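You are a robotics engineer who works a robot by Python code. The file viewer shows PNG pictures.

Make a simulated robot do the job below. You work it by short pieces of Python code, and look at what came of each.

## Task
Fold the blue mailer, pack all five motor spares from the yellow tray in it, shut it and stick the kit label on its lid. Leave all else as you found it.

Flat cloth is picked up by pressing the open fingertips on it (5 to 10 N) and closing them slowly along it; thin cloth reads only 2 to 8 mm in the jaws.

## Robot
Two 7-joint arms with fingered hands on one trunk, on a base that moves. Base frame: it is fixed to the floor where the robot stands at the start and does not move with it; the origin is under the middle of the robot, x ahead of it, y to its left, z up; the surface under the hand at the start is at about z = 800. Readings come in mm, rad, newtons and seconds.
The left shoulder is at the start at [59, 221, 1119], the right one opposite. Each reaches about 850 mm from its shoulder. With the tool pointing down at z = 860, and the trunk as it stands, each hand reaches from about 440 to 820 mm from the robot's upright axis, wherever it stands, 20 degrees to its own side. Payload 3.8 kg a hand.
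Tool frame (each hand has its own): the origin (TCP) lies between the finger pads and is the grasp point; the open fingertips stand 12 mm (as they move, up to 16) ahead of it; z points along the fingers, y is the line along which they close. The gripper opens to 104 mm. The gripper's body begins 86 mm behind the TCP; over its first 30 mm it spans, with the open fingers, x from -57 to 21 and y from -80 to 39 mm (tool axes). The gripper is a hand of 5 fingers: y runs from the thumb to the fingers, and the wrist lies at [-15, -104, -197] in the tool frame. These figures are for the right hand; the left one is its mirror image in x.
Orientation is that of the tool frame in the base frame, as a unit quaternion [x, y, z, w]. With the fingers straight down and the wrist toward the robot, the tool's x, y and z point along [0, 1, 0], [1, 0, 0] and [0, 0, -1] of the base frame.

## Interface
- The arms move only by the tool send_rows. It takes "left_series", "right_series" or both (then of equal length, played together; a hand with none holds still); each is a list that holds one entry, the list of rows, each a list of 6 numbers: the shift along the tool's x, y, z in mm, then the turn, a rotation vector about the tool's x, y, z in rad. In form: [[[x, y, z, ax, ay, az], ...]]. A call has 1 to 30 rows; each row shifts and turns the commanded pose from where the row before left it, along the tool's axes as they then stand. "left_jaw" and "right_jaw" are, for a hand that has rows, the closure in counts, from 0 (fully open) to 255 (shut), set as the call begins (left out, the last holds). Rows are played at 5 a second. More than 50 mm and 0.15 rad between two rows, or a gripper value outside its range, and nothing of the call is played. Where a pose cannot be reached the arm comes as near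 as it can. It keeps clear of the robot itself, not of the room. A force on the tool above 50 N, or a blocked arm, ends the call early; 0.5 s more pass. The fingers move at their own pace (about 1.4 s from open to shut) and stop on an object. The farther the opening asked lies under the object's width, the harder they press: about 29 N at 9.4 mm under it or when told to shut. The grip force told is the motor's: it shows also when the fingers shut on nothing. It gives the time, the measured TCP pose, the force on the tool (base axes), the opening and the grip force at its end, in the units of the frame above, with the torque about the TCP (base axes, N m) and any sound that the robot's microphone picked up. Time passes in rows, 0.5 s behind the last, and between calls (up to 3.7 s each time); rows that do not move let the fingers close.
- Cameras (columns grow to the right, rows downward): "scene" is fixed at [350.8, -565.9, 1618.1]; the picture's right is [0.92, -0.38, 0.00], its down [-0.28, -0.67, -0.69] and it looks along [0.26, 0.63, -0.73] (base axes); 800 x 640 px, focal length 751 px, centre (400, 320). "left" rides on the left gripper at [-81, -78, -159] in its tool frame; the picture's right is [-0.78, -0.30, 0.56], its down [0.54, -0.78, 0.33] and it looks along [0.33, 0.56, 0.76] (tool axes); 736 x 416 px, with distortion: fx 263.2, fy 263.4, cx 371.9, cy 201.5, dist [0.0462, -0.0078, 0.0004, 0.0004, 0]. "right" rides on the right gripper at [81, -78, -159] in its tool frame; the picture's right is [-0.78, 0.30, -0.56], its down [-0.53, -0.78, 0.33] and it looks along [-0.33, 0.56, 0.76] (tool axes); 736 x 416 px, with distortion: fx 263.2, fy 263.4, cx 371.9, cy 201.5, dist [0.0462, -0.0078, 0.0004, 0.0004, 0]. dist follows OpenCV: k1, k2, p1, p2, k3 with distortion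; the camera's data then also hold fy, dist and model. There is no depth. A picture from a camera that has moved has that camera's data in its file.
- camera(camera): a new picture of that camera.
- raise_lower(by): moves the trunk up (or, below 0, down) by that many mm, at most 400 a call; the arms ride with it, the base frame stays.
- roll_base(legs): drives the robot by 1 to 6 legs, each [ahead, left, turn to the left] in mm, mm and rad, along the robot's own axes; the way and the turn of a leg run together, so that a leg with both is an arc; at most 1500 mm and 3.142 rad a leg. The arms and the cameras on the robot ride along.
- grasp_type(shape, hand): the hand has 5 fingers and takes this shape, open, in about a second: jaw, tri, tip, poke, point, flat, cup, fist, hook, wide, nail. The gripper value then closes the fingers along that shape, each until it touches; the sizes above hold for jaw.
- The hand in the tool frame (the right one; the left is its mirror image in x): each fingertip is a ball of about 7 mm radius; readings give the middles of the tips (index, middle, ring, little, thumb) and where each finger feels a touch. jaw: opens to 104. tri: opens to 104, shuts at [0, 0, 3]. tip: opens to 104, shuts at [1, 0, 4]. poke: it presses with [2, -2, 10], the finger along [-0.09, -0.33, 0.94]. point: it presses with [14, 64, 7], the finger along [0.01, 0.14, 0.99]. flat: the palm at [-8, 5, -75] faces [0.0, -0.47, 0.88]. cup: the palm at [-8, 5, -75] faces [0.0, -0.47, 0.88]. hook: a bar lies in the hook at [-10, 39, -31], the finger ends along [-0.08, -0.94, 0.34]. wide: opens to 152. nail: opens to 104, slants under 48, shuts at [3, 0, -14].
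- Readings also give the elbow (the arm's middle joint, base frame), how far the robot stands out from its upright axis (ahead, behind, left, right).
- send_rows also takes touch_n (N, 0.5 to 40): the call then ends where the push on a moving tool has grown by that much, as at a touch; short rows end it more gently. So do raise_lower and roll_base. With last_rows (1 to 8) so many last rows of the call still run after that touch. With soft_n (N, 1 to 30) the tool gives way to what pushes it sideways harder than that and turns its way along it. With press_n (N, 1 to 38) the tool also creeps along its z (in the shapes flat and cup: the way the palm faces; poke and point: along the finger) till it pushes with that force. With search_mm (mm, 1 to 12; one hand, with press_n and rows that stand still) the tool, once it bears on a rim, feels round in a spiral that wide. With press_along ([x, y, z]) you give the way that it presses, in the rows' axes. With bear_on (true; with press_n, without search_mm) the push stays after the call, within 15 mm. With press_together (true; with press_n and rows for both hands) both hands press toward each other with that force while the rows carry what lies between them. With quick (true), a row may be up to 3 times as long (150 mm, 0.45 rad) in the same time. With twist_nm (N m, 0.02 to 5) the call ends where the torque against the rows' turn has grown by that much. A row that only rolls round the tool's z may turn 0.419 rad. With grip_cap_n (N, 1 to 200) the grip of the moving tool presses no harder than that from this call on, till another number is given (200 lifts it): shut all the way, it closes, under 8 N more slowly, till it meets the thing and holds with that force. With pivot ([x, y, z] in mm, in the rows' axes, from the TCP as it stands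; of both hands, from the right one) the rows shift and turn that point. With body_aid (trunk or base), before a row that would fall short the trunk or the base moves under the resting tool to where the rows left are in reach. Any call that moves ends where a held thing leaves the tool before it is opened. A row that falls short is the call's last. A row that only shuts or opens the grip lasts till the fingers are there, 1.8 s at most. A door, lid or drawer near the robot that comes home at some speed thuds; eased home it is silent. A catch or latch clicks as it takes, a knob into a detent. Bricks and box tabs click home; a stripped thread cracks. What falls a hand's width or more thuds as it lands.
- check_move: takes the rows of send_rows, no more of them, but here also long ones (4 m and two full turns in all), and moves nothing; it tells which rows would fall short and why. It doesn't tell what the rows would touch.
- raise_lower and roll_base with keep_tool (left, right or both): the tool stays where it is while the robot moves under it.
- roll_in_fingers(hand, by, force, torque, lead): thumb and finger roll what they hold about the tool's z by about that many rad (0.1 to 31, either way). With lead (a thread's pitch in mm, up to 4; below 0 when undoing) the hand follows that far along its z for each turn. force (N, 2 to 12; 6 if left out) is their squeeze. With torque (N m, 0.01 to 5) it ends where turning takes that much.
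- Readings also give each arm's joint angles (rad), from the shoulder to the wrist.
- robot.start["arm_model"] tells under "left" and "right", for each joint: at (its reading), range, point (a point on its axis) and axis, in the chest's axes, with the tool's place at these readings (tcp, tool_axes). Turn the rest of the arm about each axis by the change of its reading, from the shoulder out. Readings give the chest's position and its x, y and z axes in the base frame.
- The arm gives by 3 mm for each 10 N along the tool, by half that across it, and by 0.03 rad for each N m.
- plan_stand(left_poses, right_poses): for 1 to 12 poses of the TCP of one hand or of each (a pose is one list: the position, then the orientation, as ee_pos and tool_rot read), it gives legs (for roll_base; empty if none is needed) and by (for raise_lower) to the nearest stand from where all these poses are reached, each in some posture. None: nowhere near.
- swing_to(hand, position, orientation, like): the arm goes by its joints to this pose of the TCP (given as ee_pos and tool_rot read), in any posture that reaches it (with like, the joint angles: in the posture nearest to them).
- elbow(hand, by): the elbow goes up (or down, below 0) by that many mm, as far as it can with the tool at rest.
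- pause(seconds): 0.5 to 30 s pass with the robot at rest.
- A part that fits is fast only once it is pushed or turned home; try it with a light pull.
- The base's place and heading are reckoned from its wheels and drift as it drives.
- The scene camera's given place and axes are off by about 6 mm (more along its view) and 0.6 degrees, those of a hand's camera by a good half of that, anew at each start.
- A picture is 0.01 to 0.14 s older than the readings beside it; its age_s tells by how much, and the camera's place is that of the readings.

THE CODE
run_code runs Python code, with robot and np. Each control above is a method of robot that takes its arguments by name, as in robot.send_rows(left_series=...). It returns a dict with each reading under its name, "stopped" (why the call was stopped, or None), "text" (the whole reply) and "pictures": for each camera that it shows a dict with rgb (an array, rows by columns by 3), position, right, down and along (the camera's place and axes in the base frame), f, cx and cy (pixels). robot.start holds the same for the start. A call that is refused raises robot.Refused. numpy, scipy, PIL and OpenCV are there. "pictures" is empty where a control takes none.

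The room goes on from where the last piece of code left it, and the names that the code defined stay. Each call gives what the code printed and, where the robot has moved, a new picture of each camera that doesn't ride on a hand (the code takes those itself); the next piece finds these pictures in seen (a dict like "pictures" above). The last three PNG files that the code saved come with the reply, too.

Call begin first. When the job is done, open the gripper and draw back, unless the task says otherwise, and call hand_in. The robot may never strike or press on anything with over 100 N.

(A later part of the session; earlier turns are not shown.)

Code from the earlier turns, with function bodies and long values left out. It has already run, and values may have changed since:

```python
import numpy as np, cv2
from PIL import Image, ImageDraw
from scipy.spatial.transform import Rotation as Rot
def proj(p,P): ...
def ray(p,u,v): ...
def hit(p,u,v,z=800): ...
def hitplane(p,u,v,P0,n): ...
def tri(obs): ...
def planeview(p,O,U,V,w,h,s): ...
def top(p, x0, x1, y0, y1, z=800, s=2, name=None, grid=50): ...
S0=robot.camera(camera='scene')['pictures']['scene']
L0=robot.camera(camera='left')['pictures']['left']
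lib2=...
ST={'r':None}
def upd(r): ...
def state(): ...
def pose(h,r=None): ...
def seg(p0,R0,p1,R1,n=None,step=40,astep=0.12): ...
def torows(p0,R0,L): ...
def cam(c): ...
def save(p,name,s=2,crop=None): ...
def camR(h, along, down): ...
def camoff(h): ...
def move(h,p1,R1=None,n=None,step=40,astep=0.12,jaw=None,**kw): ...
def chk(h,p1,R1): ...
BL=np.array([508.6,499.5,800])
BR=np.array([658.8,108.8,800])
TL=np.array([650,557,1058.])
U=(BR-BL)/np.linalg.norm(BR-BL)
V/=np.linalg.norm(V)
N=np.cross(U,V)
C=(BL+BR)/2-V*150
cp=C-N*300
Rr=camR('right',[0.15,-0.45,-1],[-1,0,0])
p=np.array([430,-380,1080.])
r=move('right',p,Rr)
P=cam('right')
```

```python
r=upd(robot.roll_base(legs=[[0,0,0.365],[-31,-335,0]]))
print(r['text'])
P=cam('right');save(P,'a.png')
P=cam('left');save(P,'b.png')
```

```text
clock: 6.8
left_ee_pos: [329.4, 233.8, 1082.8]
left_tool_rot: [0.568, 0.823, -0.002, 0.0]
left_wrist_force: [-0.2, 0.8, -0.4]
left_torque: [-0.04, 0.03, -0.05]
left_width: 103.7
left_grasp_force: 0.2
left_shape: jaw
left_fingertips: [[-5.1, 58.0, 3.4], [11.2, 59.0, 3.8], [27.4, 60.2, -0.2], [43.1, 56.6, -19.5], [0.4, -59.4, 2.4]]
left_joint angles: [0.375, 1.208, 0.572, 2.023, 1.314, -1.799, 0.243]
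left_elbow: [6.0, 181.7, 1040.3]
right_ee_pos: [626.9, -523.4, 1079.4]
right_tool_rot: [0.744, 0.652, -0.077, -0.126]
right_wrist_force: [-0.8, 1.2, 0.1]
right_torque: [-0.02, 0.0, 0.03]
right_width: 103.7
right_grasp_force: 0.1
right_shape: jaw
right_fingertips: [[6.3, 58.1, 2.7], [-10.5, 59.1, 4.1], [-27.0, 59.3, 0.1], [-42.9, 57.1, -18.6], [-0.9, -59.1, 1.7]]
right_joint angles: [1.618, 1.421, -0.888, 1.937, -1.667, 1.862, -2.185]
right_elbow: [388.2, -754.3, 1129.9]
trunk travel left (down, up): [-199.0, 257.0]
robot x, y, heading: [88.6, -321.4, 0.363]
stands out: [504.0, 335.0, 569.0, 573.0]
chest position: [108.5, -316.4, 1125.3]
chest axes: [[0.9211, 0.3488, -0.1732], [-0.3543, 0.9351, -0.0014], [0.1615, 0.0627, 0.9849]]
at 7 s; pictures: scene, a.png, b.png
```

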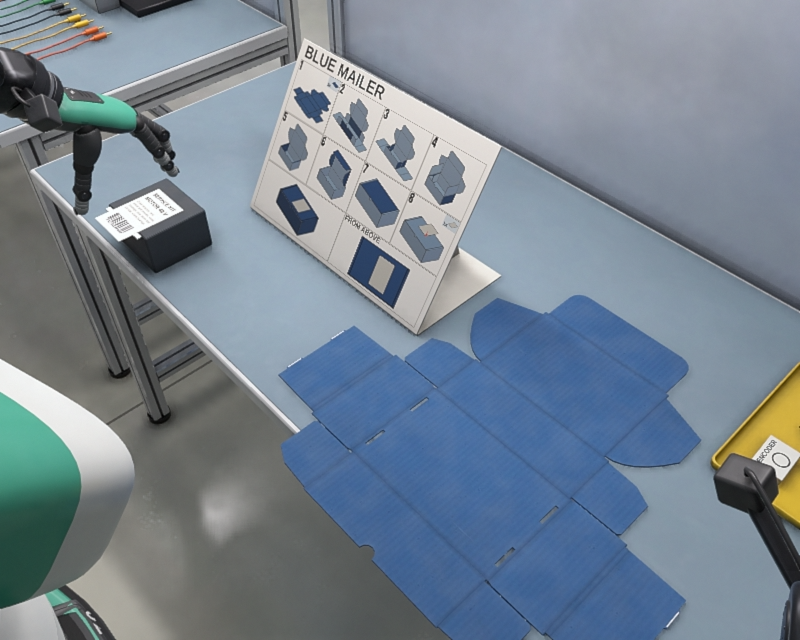

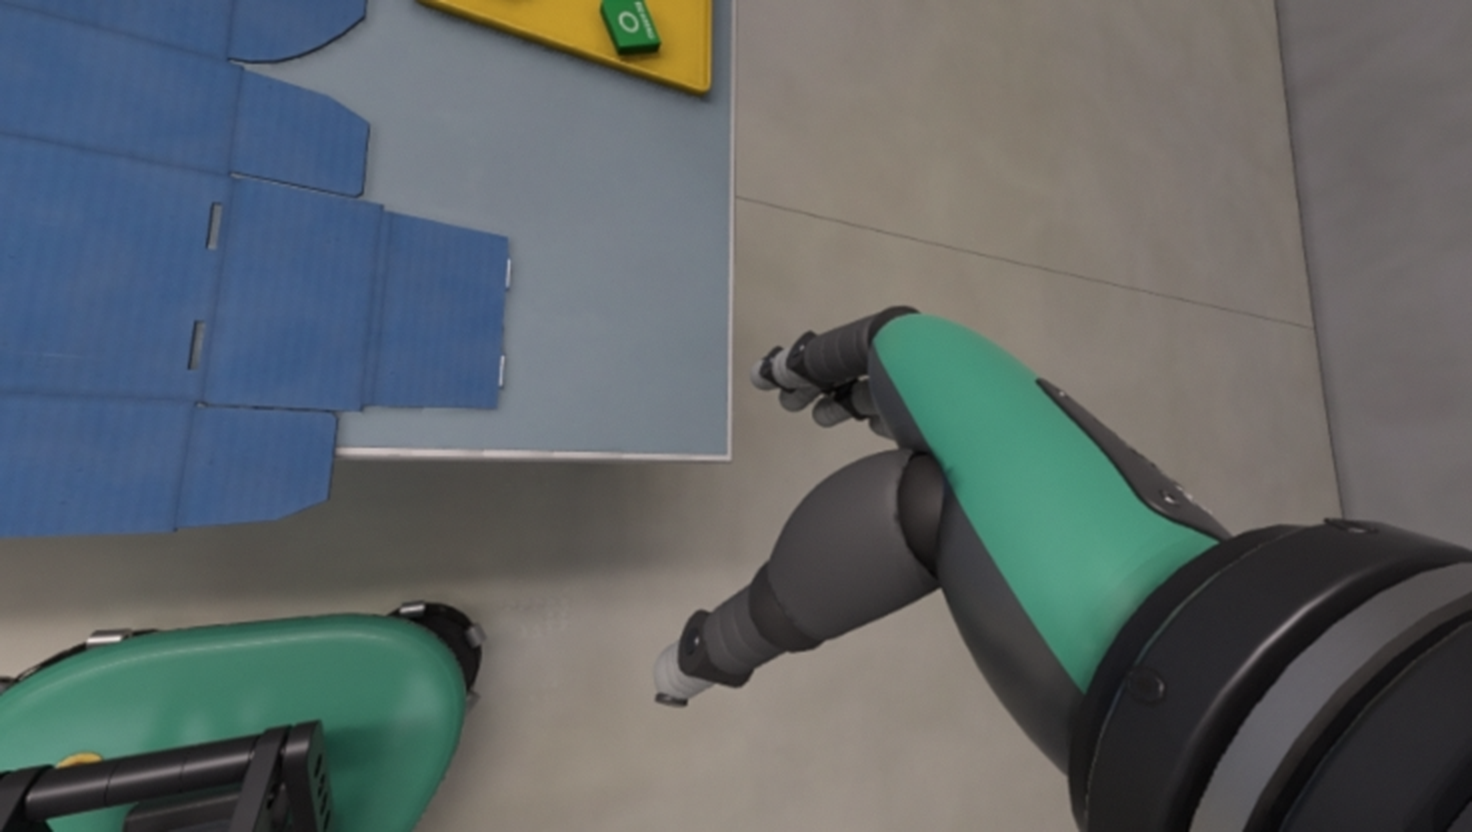

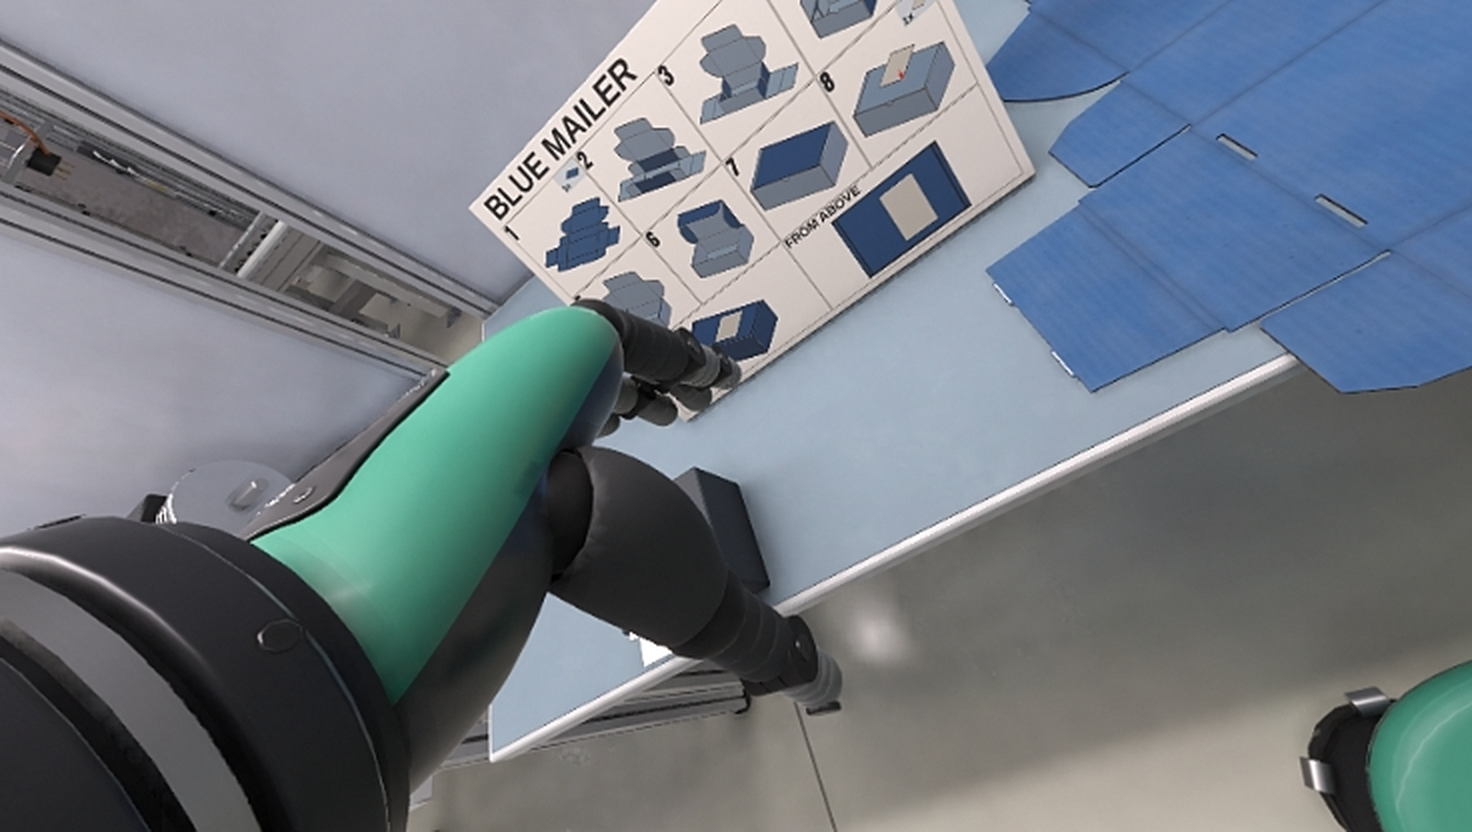

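```python
lib3 = r'''
TH=np.radians(20.9); TO=np.array([614,-123,800.]); TR=Rot.from_rotvec([0,0,TH]).as_matrix()
def toT(p): return (np.asarray(p,float)-TO)@TR
def toB(p): return np.asarray(p,float)@TR.T+TO
def pose(h,r=None):
    r=r or ST['r']
    return toT(r[h+'_ee_pos']),TR.T@Rot.from_quat(r[h+'_tool_rot']).as_matrix()
def camT(p):
    q=dict(p);q['position']=toT(p['position'])
    for k in('right','down','along'): q[k]=TR.T@np.asarray(p[k])
    return q
def cam(c): return camT(robot.camera(camera=c)['pictures'][c])
def force(h,r=None):
    r=r or ST['r']
    return (TR.T@np.array(r.get(h+'_mean force',r[h+'_wrist_force']))).round(1)
def tips(h,r=None):
    r=r or ST['r']; p,R=pose(h,r)
    return (np.array(r[h+'_fingertips'])@R.T+p)
def rep(hs=('left','right')):
    r=ST['r']
    if isinstance(hs,str): hs=[hs]
    for h in hs:
        p,R=pose(h)
        print(h,'p',p.round(1),'F',force(h),'w',r[h+'_width'],'g',r[h+'_grasp_force'],'q',np.round(r[h+'_joint angles'],2),'elb',toT(r[h+'_elbow']).round(0))
        print('   tips',tips(h).round(1).tolist())
    ex={k:v for k,v in r.items() if ('touch' in k or 'sound' in k or 'heard' in k or 'feel' in k)}
    if ex or r['stopped']: print('   ',r['stopped'],ex)
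def Rz(a): return Rot.from_rotvec([0,0,np.radians(a)]).as_matrix()
def Ry(a): return Rot.from_rotvec([0,np.radians(a),0]).as_matrix()
def Rx(a): return Rot.from_rotvec([np.radians(a),0,0]).as_matrix()
DOWN=np.array([[0,1,0],[1,0,0],[0,0,-1.]])
def topT(p,x0=-200,x1=420,y0=-330,y1=330,z=2,s=2,name=None,grid=50): return top(p,x0,x1,y0,y1,z,s,name,grid)
'''
open('lib3.py','w').write(lib3); exec(lib3)
rep()
Rr=camR('right',[0.2,0,-1],[-1,0,0])
p=np.array([-20,0,400.])-Rr@camoff('right')
print(p,chk('right',p,Rr))
r=move('right',p,Rr);rep('right')
P1=cam('right');save(P1,'a.png');topT(P1,name='b.png')
topT(cam('scene'),name='c.png')
```

```text
left p [-138.6  434.9  282.8] F [ 0.1  0.8 -0.4] w 103.7 g 0.2 q [ 0.38  1.21  0.57  2.02  1.31 -1.8   0.24] elb [-459.  502.  240.]
   tips [[-80.6, 429.6, 279.2], [-79.6, 445.9, 278.8], [-78.3, 462.1, 282.7], [-81.8, 477.9, 302.0], [-198.0, 435.4, 280.6]]
right p [-130.8 -378.7  279.4] F [-0.3  1.4  0.1] w 103.7 g 0.1 q [ 1.62  1.42 -0.89  1.94 -1.67  1.86 -2.18] elb [-436. -509.  330.]
   tips [[-79.2, -398.8, 260.4], [-86.8, -413.7, 257.9], [-93.7, -428.9, 260.9], [-98.9, -445.2, 278.6], [-181.6, -352.6, 294.7]]
[-17.28338238   2.56222983 205.28981802] every row is in reach
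right fingertips at the last pose, as now bent (base frame): [[651.0, -119.0, 985.0], [649.0, -134.0, 976.0], [648.0, -151.0, 972.0], [651.0, -173.0, 982.0], [543.0, -129.0, 1029.0]]
right p [-15.9   1.3 206.8] F [-0.7 -0.2  0.3] w 103.7 g 0.0 q [ 1.55  0.54 -1.1   1.72 -1.92  1.53 -1.49] elb [-241. -354.  278.]
   tips [[37.1, -9.5, 184.5], [30.0, -22.1, 175.8], [23.3, -37.2, 171.8], [17.4, -59.3, 181.0], [-68.0, 19.1, 228.2]]
at 9 s; pictures: scene, a.png, b.png, c.png
```

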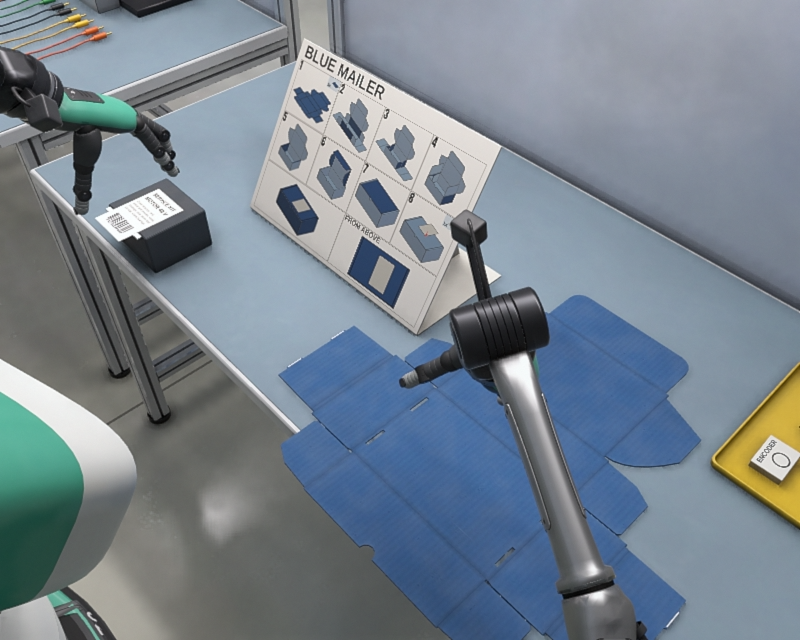

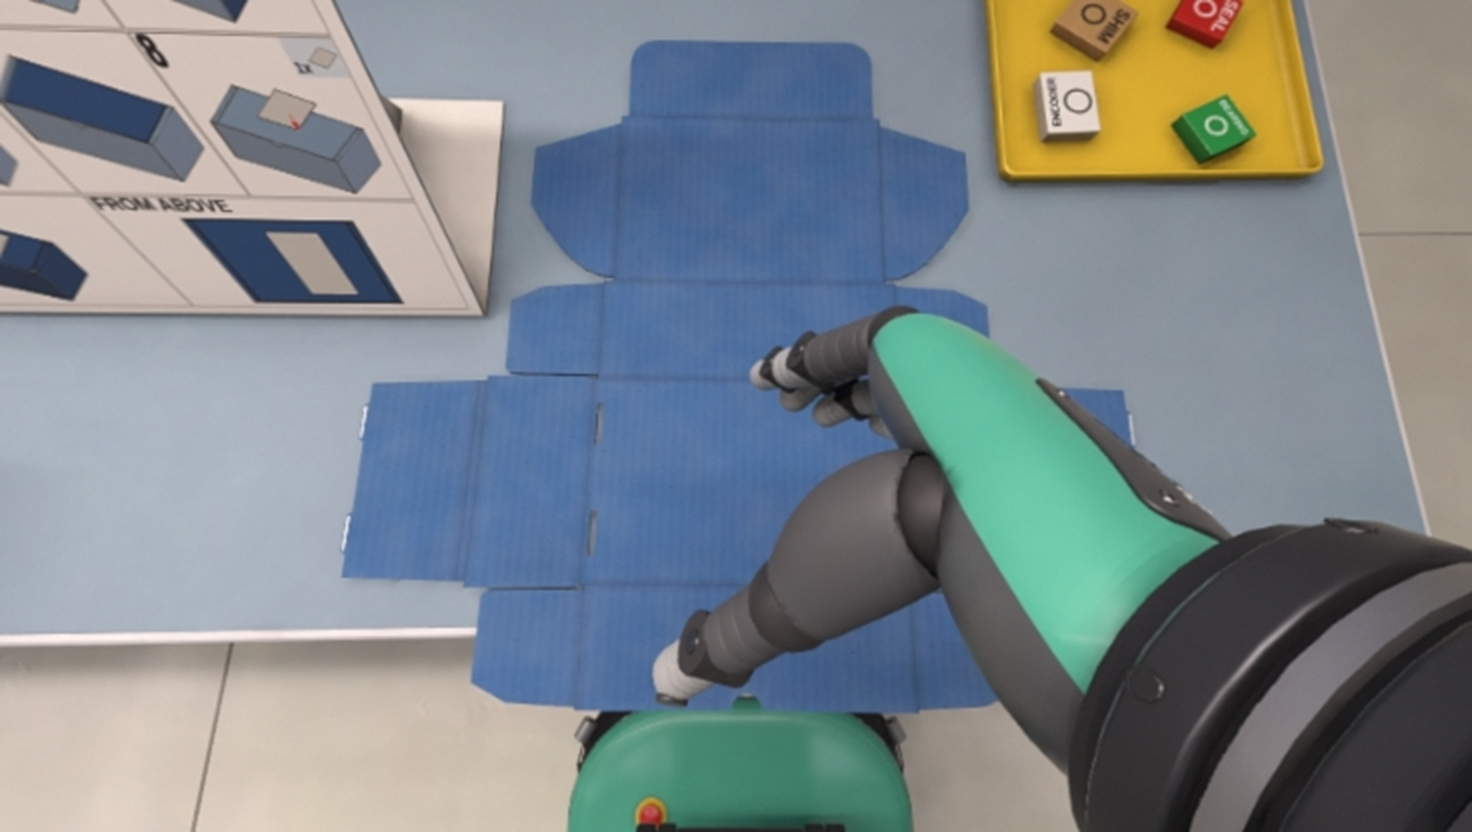

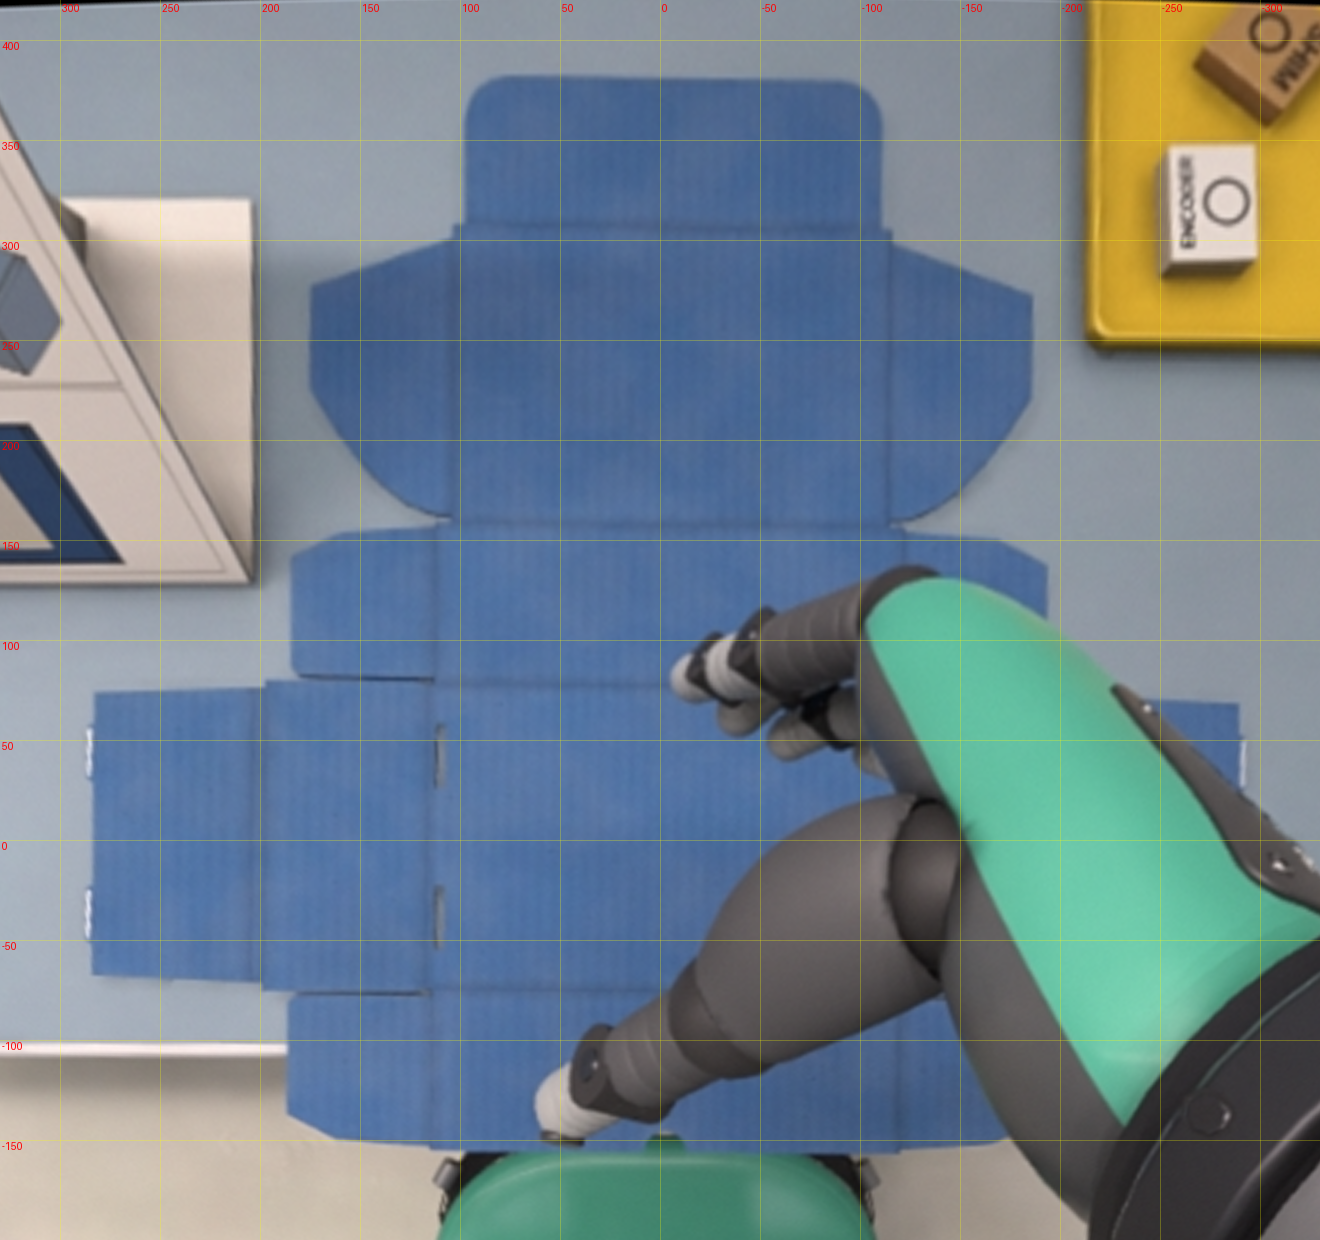

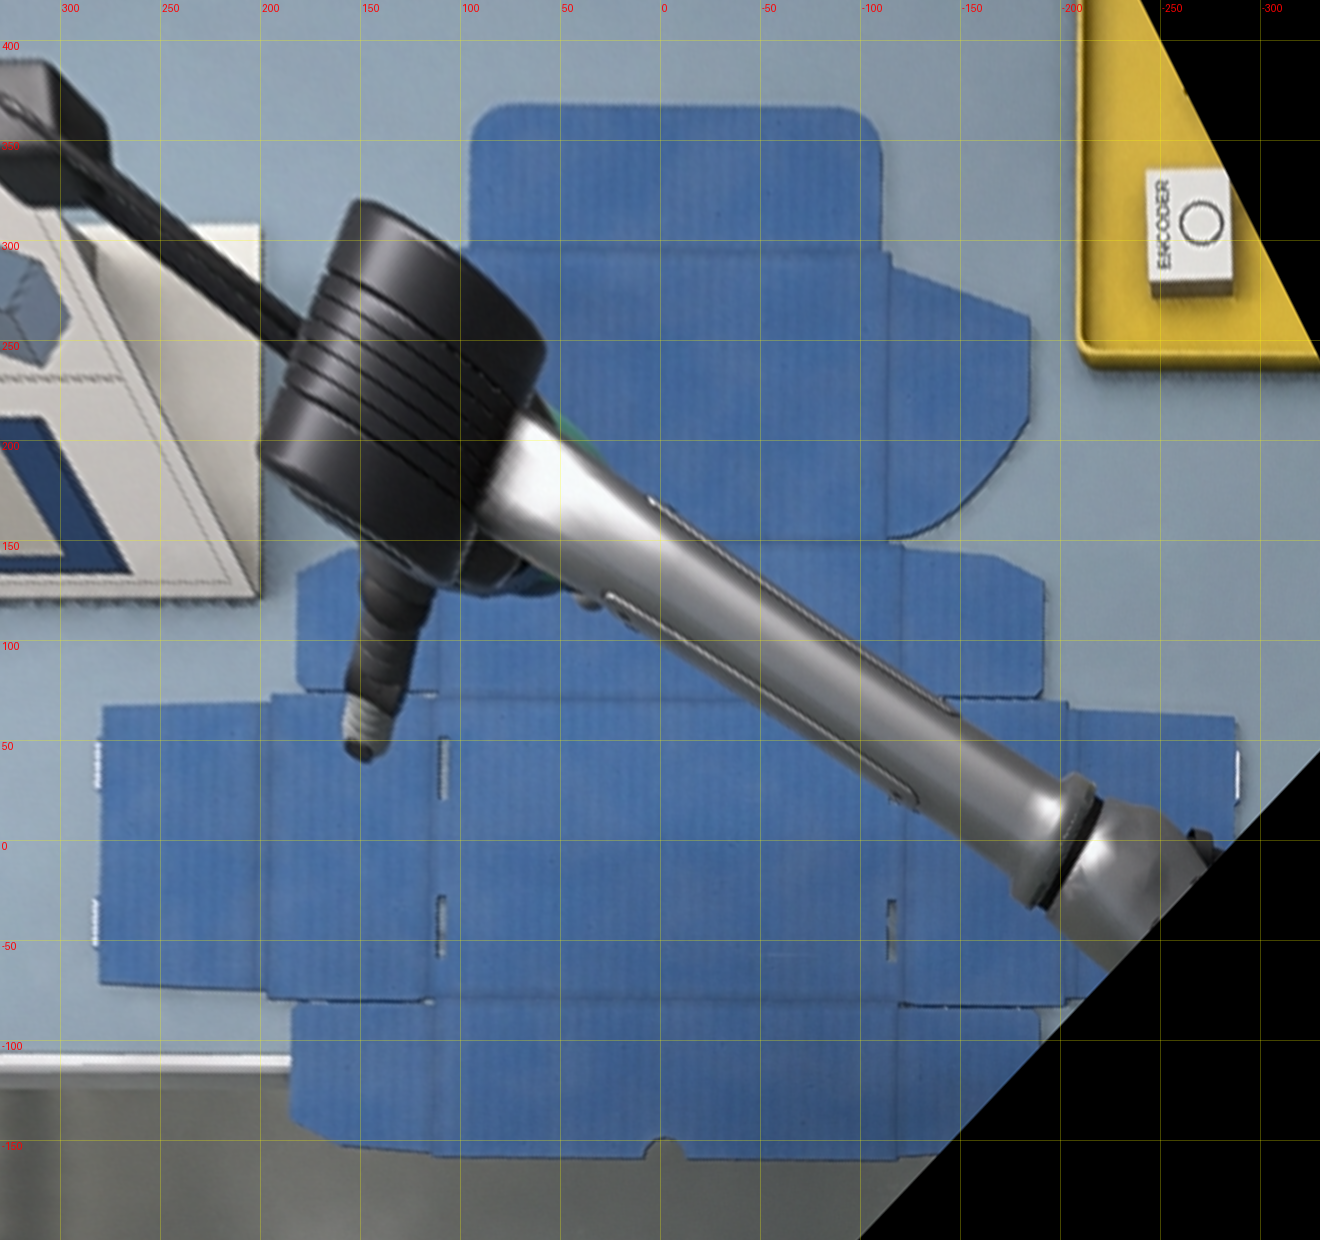

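```python
def chkok(h,p,R):
    t=chk(h,p,R); return t.startswith('every row'),t
def lookpose(h,cp,tgt,down):
    cp=np.array(cp,float);R=camR(h,np.array(tgt)-cp,down);return cp-R@camoff(h),R
VR=[(P1,pose('right'))]
for cp,tgt,dn in [([-130,-60,300],[-40,-60,0],[-1,0,0]),([-40,-220,290],[-40,-120,0],[-1,0.3,0]),([20,-120,300],[0,-120,0],[-1,-0.6,0]),([-60,-40,310],[-30,-20,0],[-1,0.7,0]),([90,-60,330],[110,-80,0],[-1,0,0]),([-170,-250,250],[-40,-130,0],[-1,-0.5,0])]:
    p,R=lookpose('right',cp,tgt,dn)
    ok,t=chkok('right',p,R);print(p.round(),ok)
    if ok:
        move('right',p,R);state();VR.append((cam('right'),pose('right')))
    else: print(t)
move('right',[-120,-400,250],Rz(10)@DOWN);rep('right')
SC=cam('scene')
ims=[np.array(topT(v[0],s=0.7,grid=0)) for v in VR]
while len(ims)%4: ims.append(ims[0]*0)
Image.fromarray(np.vstack([np.hstack(ims[i:i+4]) for i in range(0,len(ims),4)])).save('a.png')
```

```text
[-109.  -57.  106.] True
[ -73. -146.  113.] True
[ -24. -136.  111.] True
[-69.  -5. 119.] True
[ 66. -69. 137.] True
[-118. -183.   75.] True
right p [-119.5 -400.3  253.4] F [-0.1 -0.9  0.2] w 103.7 g 0.1 q [ 1.13  1.8  -0.63  2.04 -1.39  1.17 -2.98] elb [-528. -509.  364.]
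   tips [[-63.4, -383.9, 250.8], [-59.4, -400.3, 249.4], [-56.3, -416.5, 253.4], [-55.7, -432.5, 272.1], [-177.5, -411.6, 251.6]]
at 26 s; pictures: scene, a.png
```

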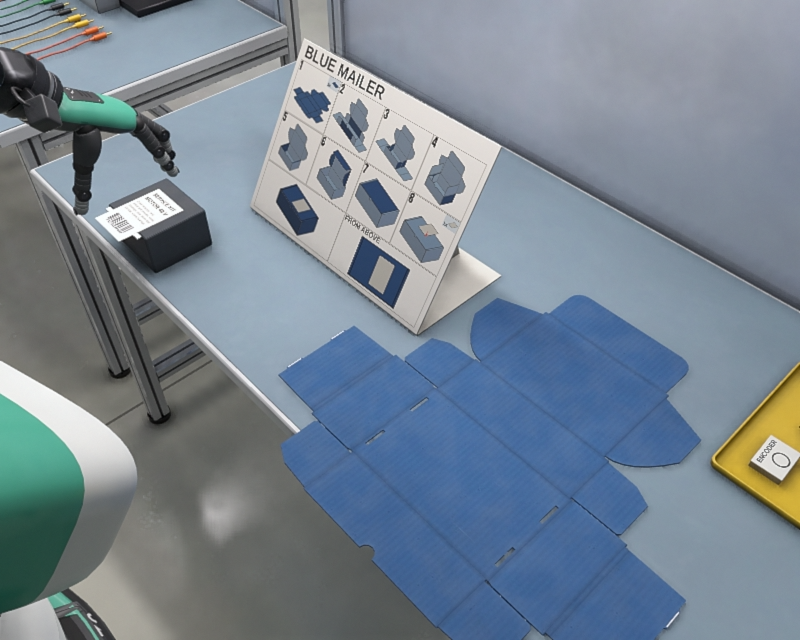

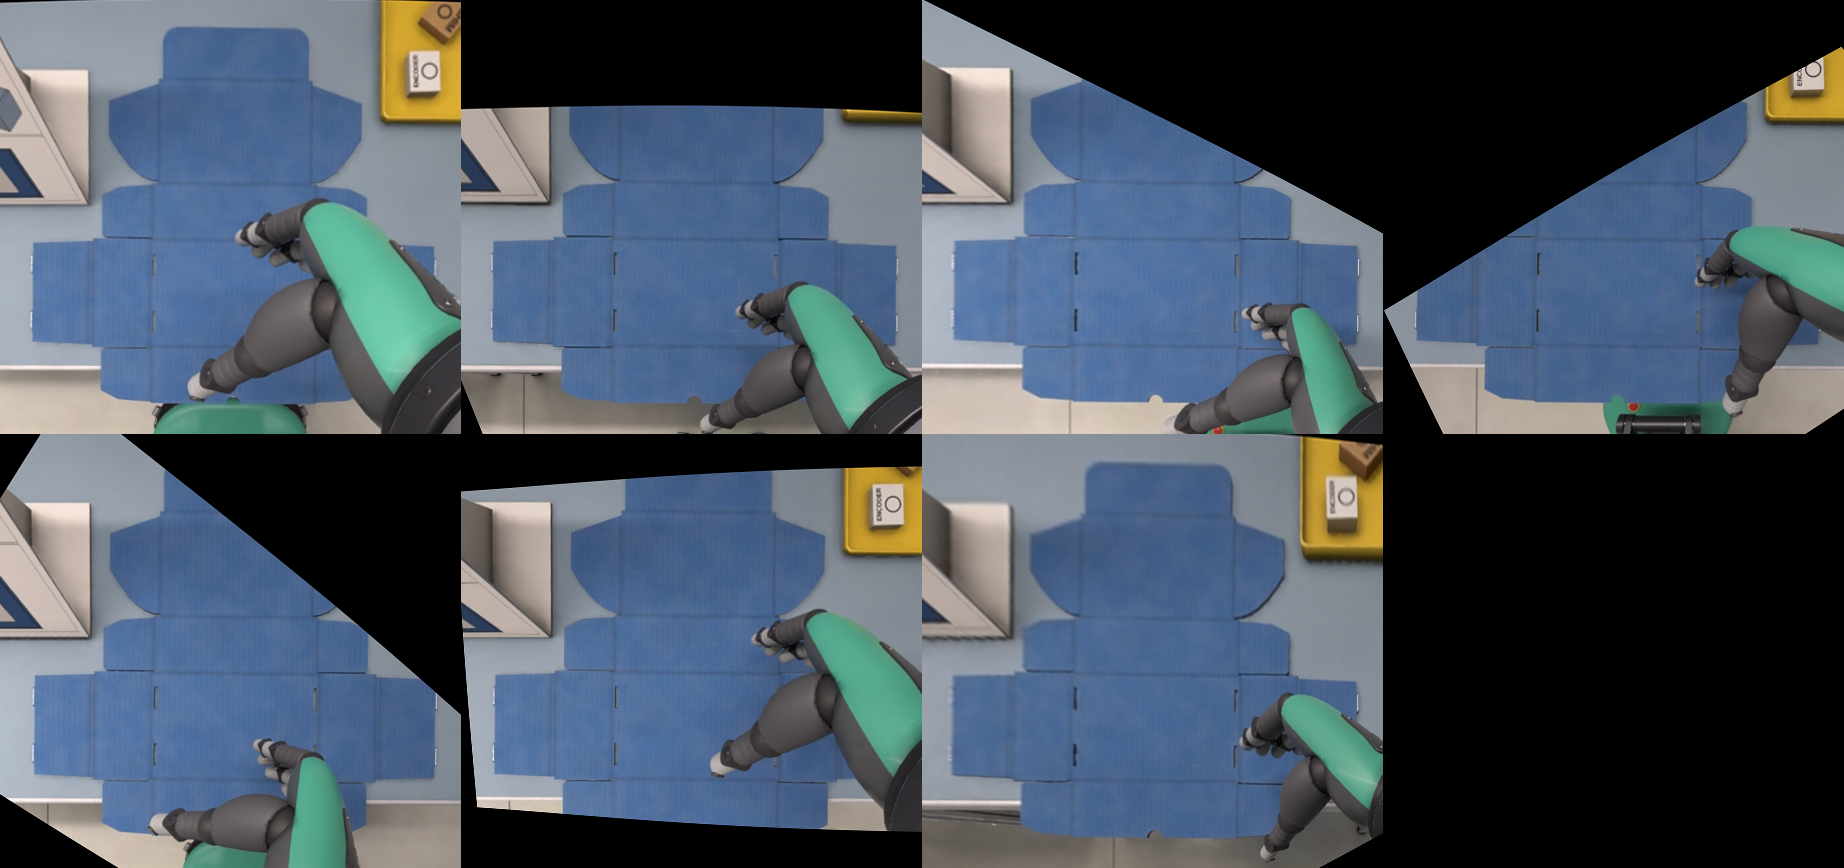

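```python
VL=[]
move('left',[-150,200,250],DOWN)
for cp,tgt,dn in [([-60,20,390],[0,20,0],[-1,0,0]),([-130,60,310],[-40,60,0],[-1,0,0]),([-90,160,310],[-70,90,0],[-1,-0.3,0]),([-20,60,320],[-30,60,0],[-1,0.6,0]),([-60,20,310],[-30,10,0],[-1,-0.7,0]),([50,-30,340],[70,0,0],[-1,0,0]),([-190,220,250],[-50,120,0],[-1,0.5,0])]:
    p,R=lookpose('left',cp,tgt,dn)
    ok,t=chkok('left',p,R);print(p.round(),ok)
    if ok:
        move('left',p,R);state();VL.append((cam('left'),pose('left')))
    else: print(t)
move('left',[-150,250,200],DOWN);rep('left')
ims=[np.array(topT(v[0],s=0.7,grid=0)) for v in VL]
while len(ims)%4: ims.append(ims[0]*0)
Image.fromarray(np.vstack([np.hstack(ims[i:i+4]) for i in range(0,len(ims),4)])).save('a.png')
```

```text
[-66.  17. 195.] True
[-111.   57.  116.] True
[-111.  105.  124.] True
[-58.  76. 130.] True
[-69.  -9. 118.] True
[ 26. -16. 147.] False
left hand would fall short: row 3, 4, 5 (row 3: joint 1, 2 at its end (1 is at the shoulder); short by 21.0 mm and 0.122 rad; another posture of the arm reaches the last pose; with body_aid the robot looks for a place from which the rows are in reach)
left fingertips at the last pose, as now bent (base frame): [[684.0, -98.0, 919.0], [671.0, -88.0, 913.0], [659.0, -76.0, 910.0], [648.0, -59.0, 923.0], [606.0, -165.0, 974.0]]
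[-130.  166.   73.] True
left p [-151.5  247.9  200.4] F [0.  0.1 0.4] w 103.7 g 0.1 q [-0.16  1.64  0.62  2.47  1.31 -1.33  0.97] elb [-468.  512.  348.]
   tips [[-93.6, 242.4, 197.1], [-92.5, 258.7, 196.8], [-91.2, 274.9, 200.9], [-94.7, 290.5, 220.3], [-210.9, 248.7, 197.8]]
at 44 s; pictures: scene, a.png
```

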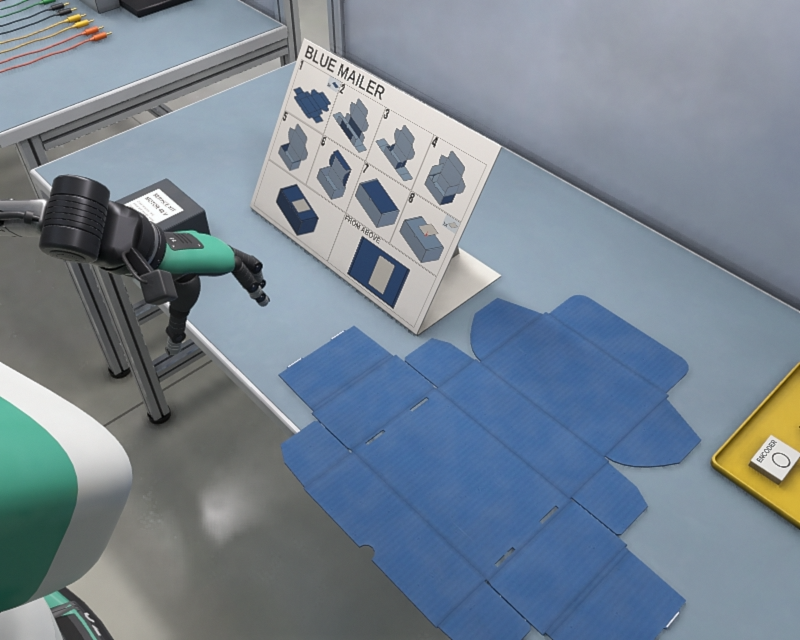

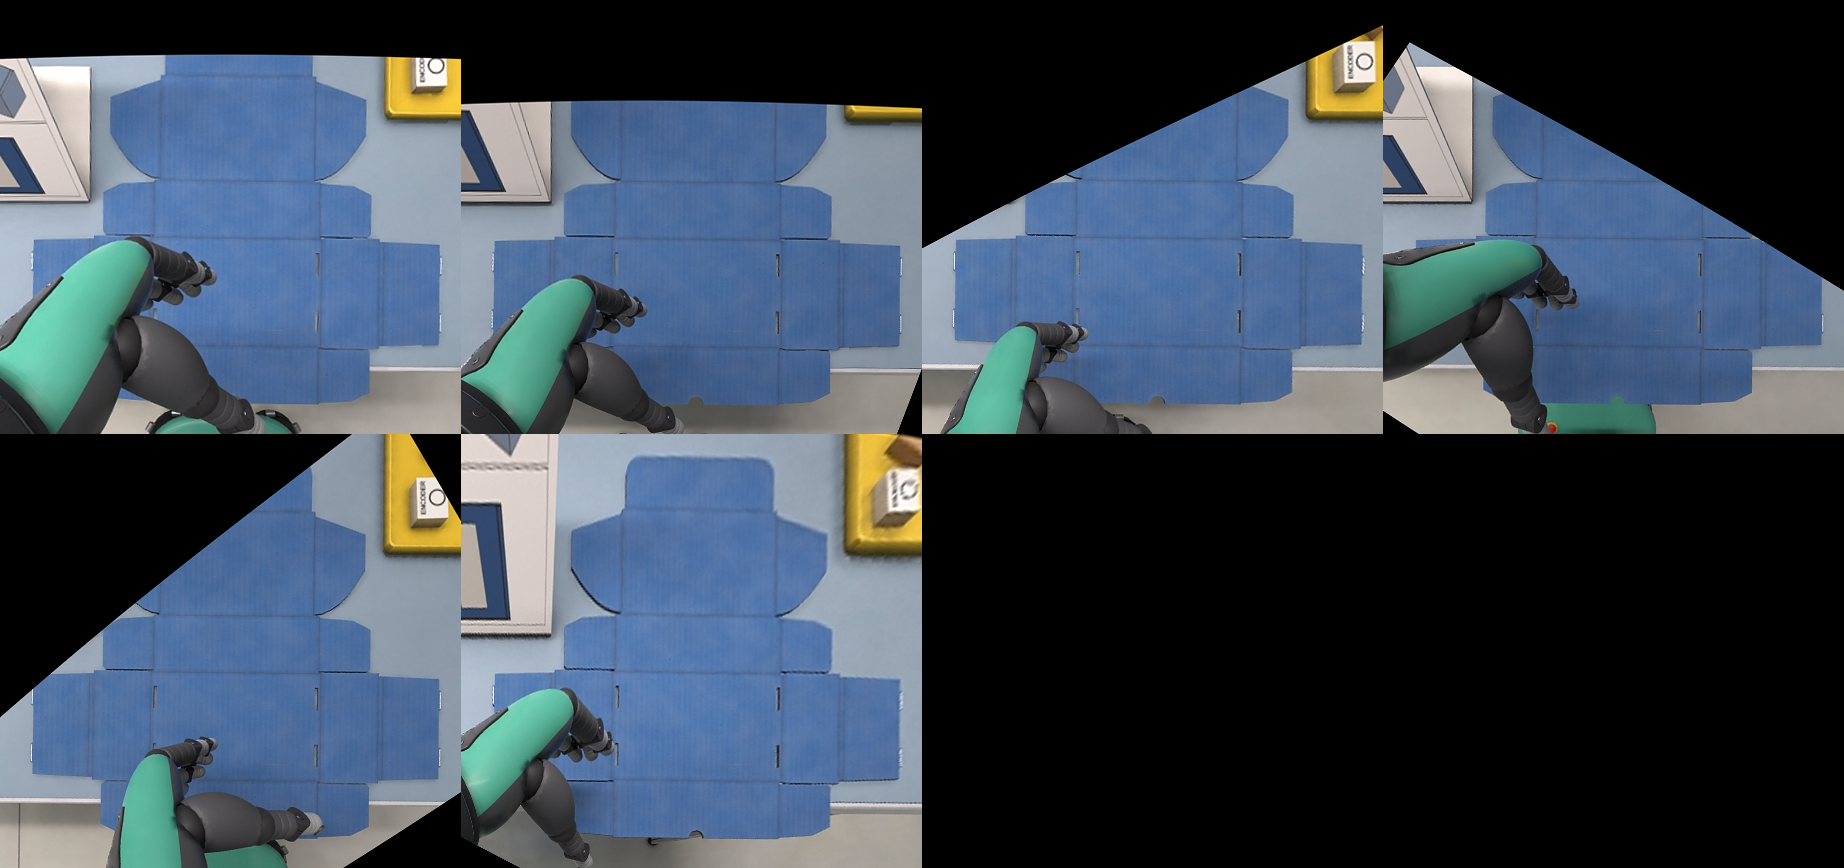

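```python
from scipy.optimize import least_squares
feat=[(66,278),(-71,279),(72,194),(-78,195),(130,182),(276-10,172),(126,-192),(61,-287),(262,-185),(295,-110),(296,97),(-140,184),(35,109),(-43,109),(-45,-115),(33,-116),(148,-115),(149,106),(69,-200),(-82,-195),(-152,0),(360,88),(360,-104),(121,201),(308,201),(36,281),(-41,282)]
s=3
def feat_img(p):
    a=planeview(p,[420,330,2],[0,-1,0],[-1,0,0],660,620,s).astype(np.float32)
    g=a.sum(2)+1
    f=np.dstack([(a[...,2]-a[...,0])/g*3, g/500])
    return cv2.GaussianBlur(f,(0,0),2.0)
F0=feat_img(SC)
def px(x,y): return int(round((330-y)*s)),int(round((420-x)*s))
obs=[]
views=[('right',v[0]) for v in VR]+[('left',v[0]) for v in VL]
for vi,(h,p) in enumerate(views):
    F=feat_img(p);n=0
    for fi,(x,y) in enumerate(feat):
        c,r_=px(x,y);w=17*s;m=20*s
        T=F0[r_-w:r_+w+1,c-w:c+w+1];I=F[max(0,r_-w-m):r_+w+m+1,max(0,c-w-m):c+w+m+1]
        if I.shape[0]!=2*(w+m)+1 or I.shape[1]!=2*(w+m)+1: continue
        M=cv2.matchTemplate(I,T,cv2.TM_CCOEFF_NORMED)
        _,mx,_,loc=cv2.minMaxLoc(M)
        if mx>0.8:
            X=np.array([420-(r_+loc[1]-m)/s,330-(c+loc[0]-m)/s,2])
            uv=proj(p,X)[0]
            if 8<uv[0]<728 and 8<uv[1]<408: obs.append((vi,fi,uv));n+=1
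    print(vi,n,end='; ')
def corr(p,c):
    B=np.c_[p['right'],p['down'],p['along']]
    u,_,vt=np.linalg.svd(B);B=u@vt
    B2=B@Rot.from_rotvec(c[3:6]).as_matrix()
    q=dict(p);q['position']=p['position']+B@c[:3];q['right'],q['down'],q['along']=B2.T
    return q
suv=proj(SC,np.array([[x,y,2] for x,y in feat]))
def res(z):
    C={'right':z[0:6],'left':z[6:12],'scene':z[12:18]};z0=z[18];X=np.c_[z[19:].reshape(-1,2),np.full(len(feat),z0)]
    cs=[corr(p,C[h]) for h,p in views]
    o=[(proj(cs[vi],X[fi])[0]-uv)/0.7 for vi,fi,uv in obs]
    o.append(((proj(corr(SC,C['scene']),X)-suv)/0.5).ravel())
    o.append(z[0:3]/3.5);o.append(z[6:9]/3.5);o.append(z[3:6]/0.006);o.append(z[9:12]/0.006);o.append(z[12:15]/12);o.append(z[15:18]/0.012)
    return np.concatenate(o)
z=np.r_[np.zeros(18),2,np.array(feat,float).ravel()]
sol=least_squares(res,z,loss='soft_l1',x_scale='jac')
z=sol.x;print();print(z[:18].reshape(3,6).round(4),z[18],np.median(np.abs(sol.fun)))
CAL={'right':z[0:6],'left':z[6:12],'scene':z[12:18]}
print(z[19:].reshape(-1,2).round(1).tolist())
```

```text
0 22; 1 18; 2 16; 3 10; 4 18; 5 15; 6 22; 7 17; 8 15; 9 11; 10 7; 11 16; 12 16; 
[[-1.40510e+00  2.51400e-01 -3.91670e+00 -4.00000e-04  8.60000e-03
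  -2.80000e-03]
 [ 1.09000e-02  1.75430e+00  1.29550e+00  1.60000e-03 -3.00000e-04
  -4.60000e-03]
 [-2.86720e+00 -2.62930e+00 -1.71686e+01  2.80000e-03  6.30000e-03
  -7.00000e-03]] 1.5649936736498595 0.4655386607367364
[[73.7, 281.6], [-66.5, 281.4], [79.9, 196.2], [-73.5, 195.9], [139.5, 184.4], [279.3, 174.7], [137.0, -197.3], [69.9, -294.9], [277.2, -190.1], [310.4, -113.3], [310.7, 98.4], [-137.1, 184.2], [41.6, 109.1], [-37.9, 108.8], [-38.8, -119.4], [40.8, -120.0], [159.1, -119.0], [159.1, 107.6], [78.0, -205.4], [-76.9, -201.0], [-149.2, -2.4], [376.6, 89.6], [377.6, -106.7], [130.1, 203.6], [322.0, 204.4], [42.8, 284.5], [-36.3, 284.5]]
at 44 s; pictures: none, as the robot has not moved
```

```python
def cam(c): return corr(camT(robot.camera(camera=c)['pictures'][c]),CAL[c])
SCc=corr(SC,CAL['scene'])
topT(SCc,name='a.png',s=2.4,grid=50)
def shape(h,s): return upd(robot.grasp_type(shape=s,hand=h))
move('right',[-60,-120,150],DOWN)
p,R=lookpose('left',[-130,170,190],[-100,-120,160],[0,0,-1])
print(p,chk('left',p,R))
```

```text
[-113.32498976  -16.09216371  135.06685299] every row is in reach
left fingertips at the last pose, as now bent (base frame): [[541.0, -204.0, 979.0], [556.0, -203.0, 970.0], [571.0, -198.0, 962.0], [585.0, -178.0, 959.0], [482.0, -152.0, 892.0]]
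at 46 s; pictures: scene, a.png
```

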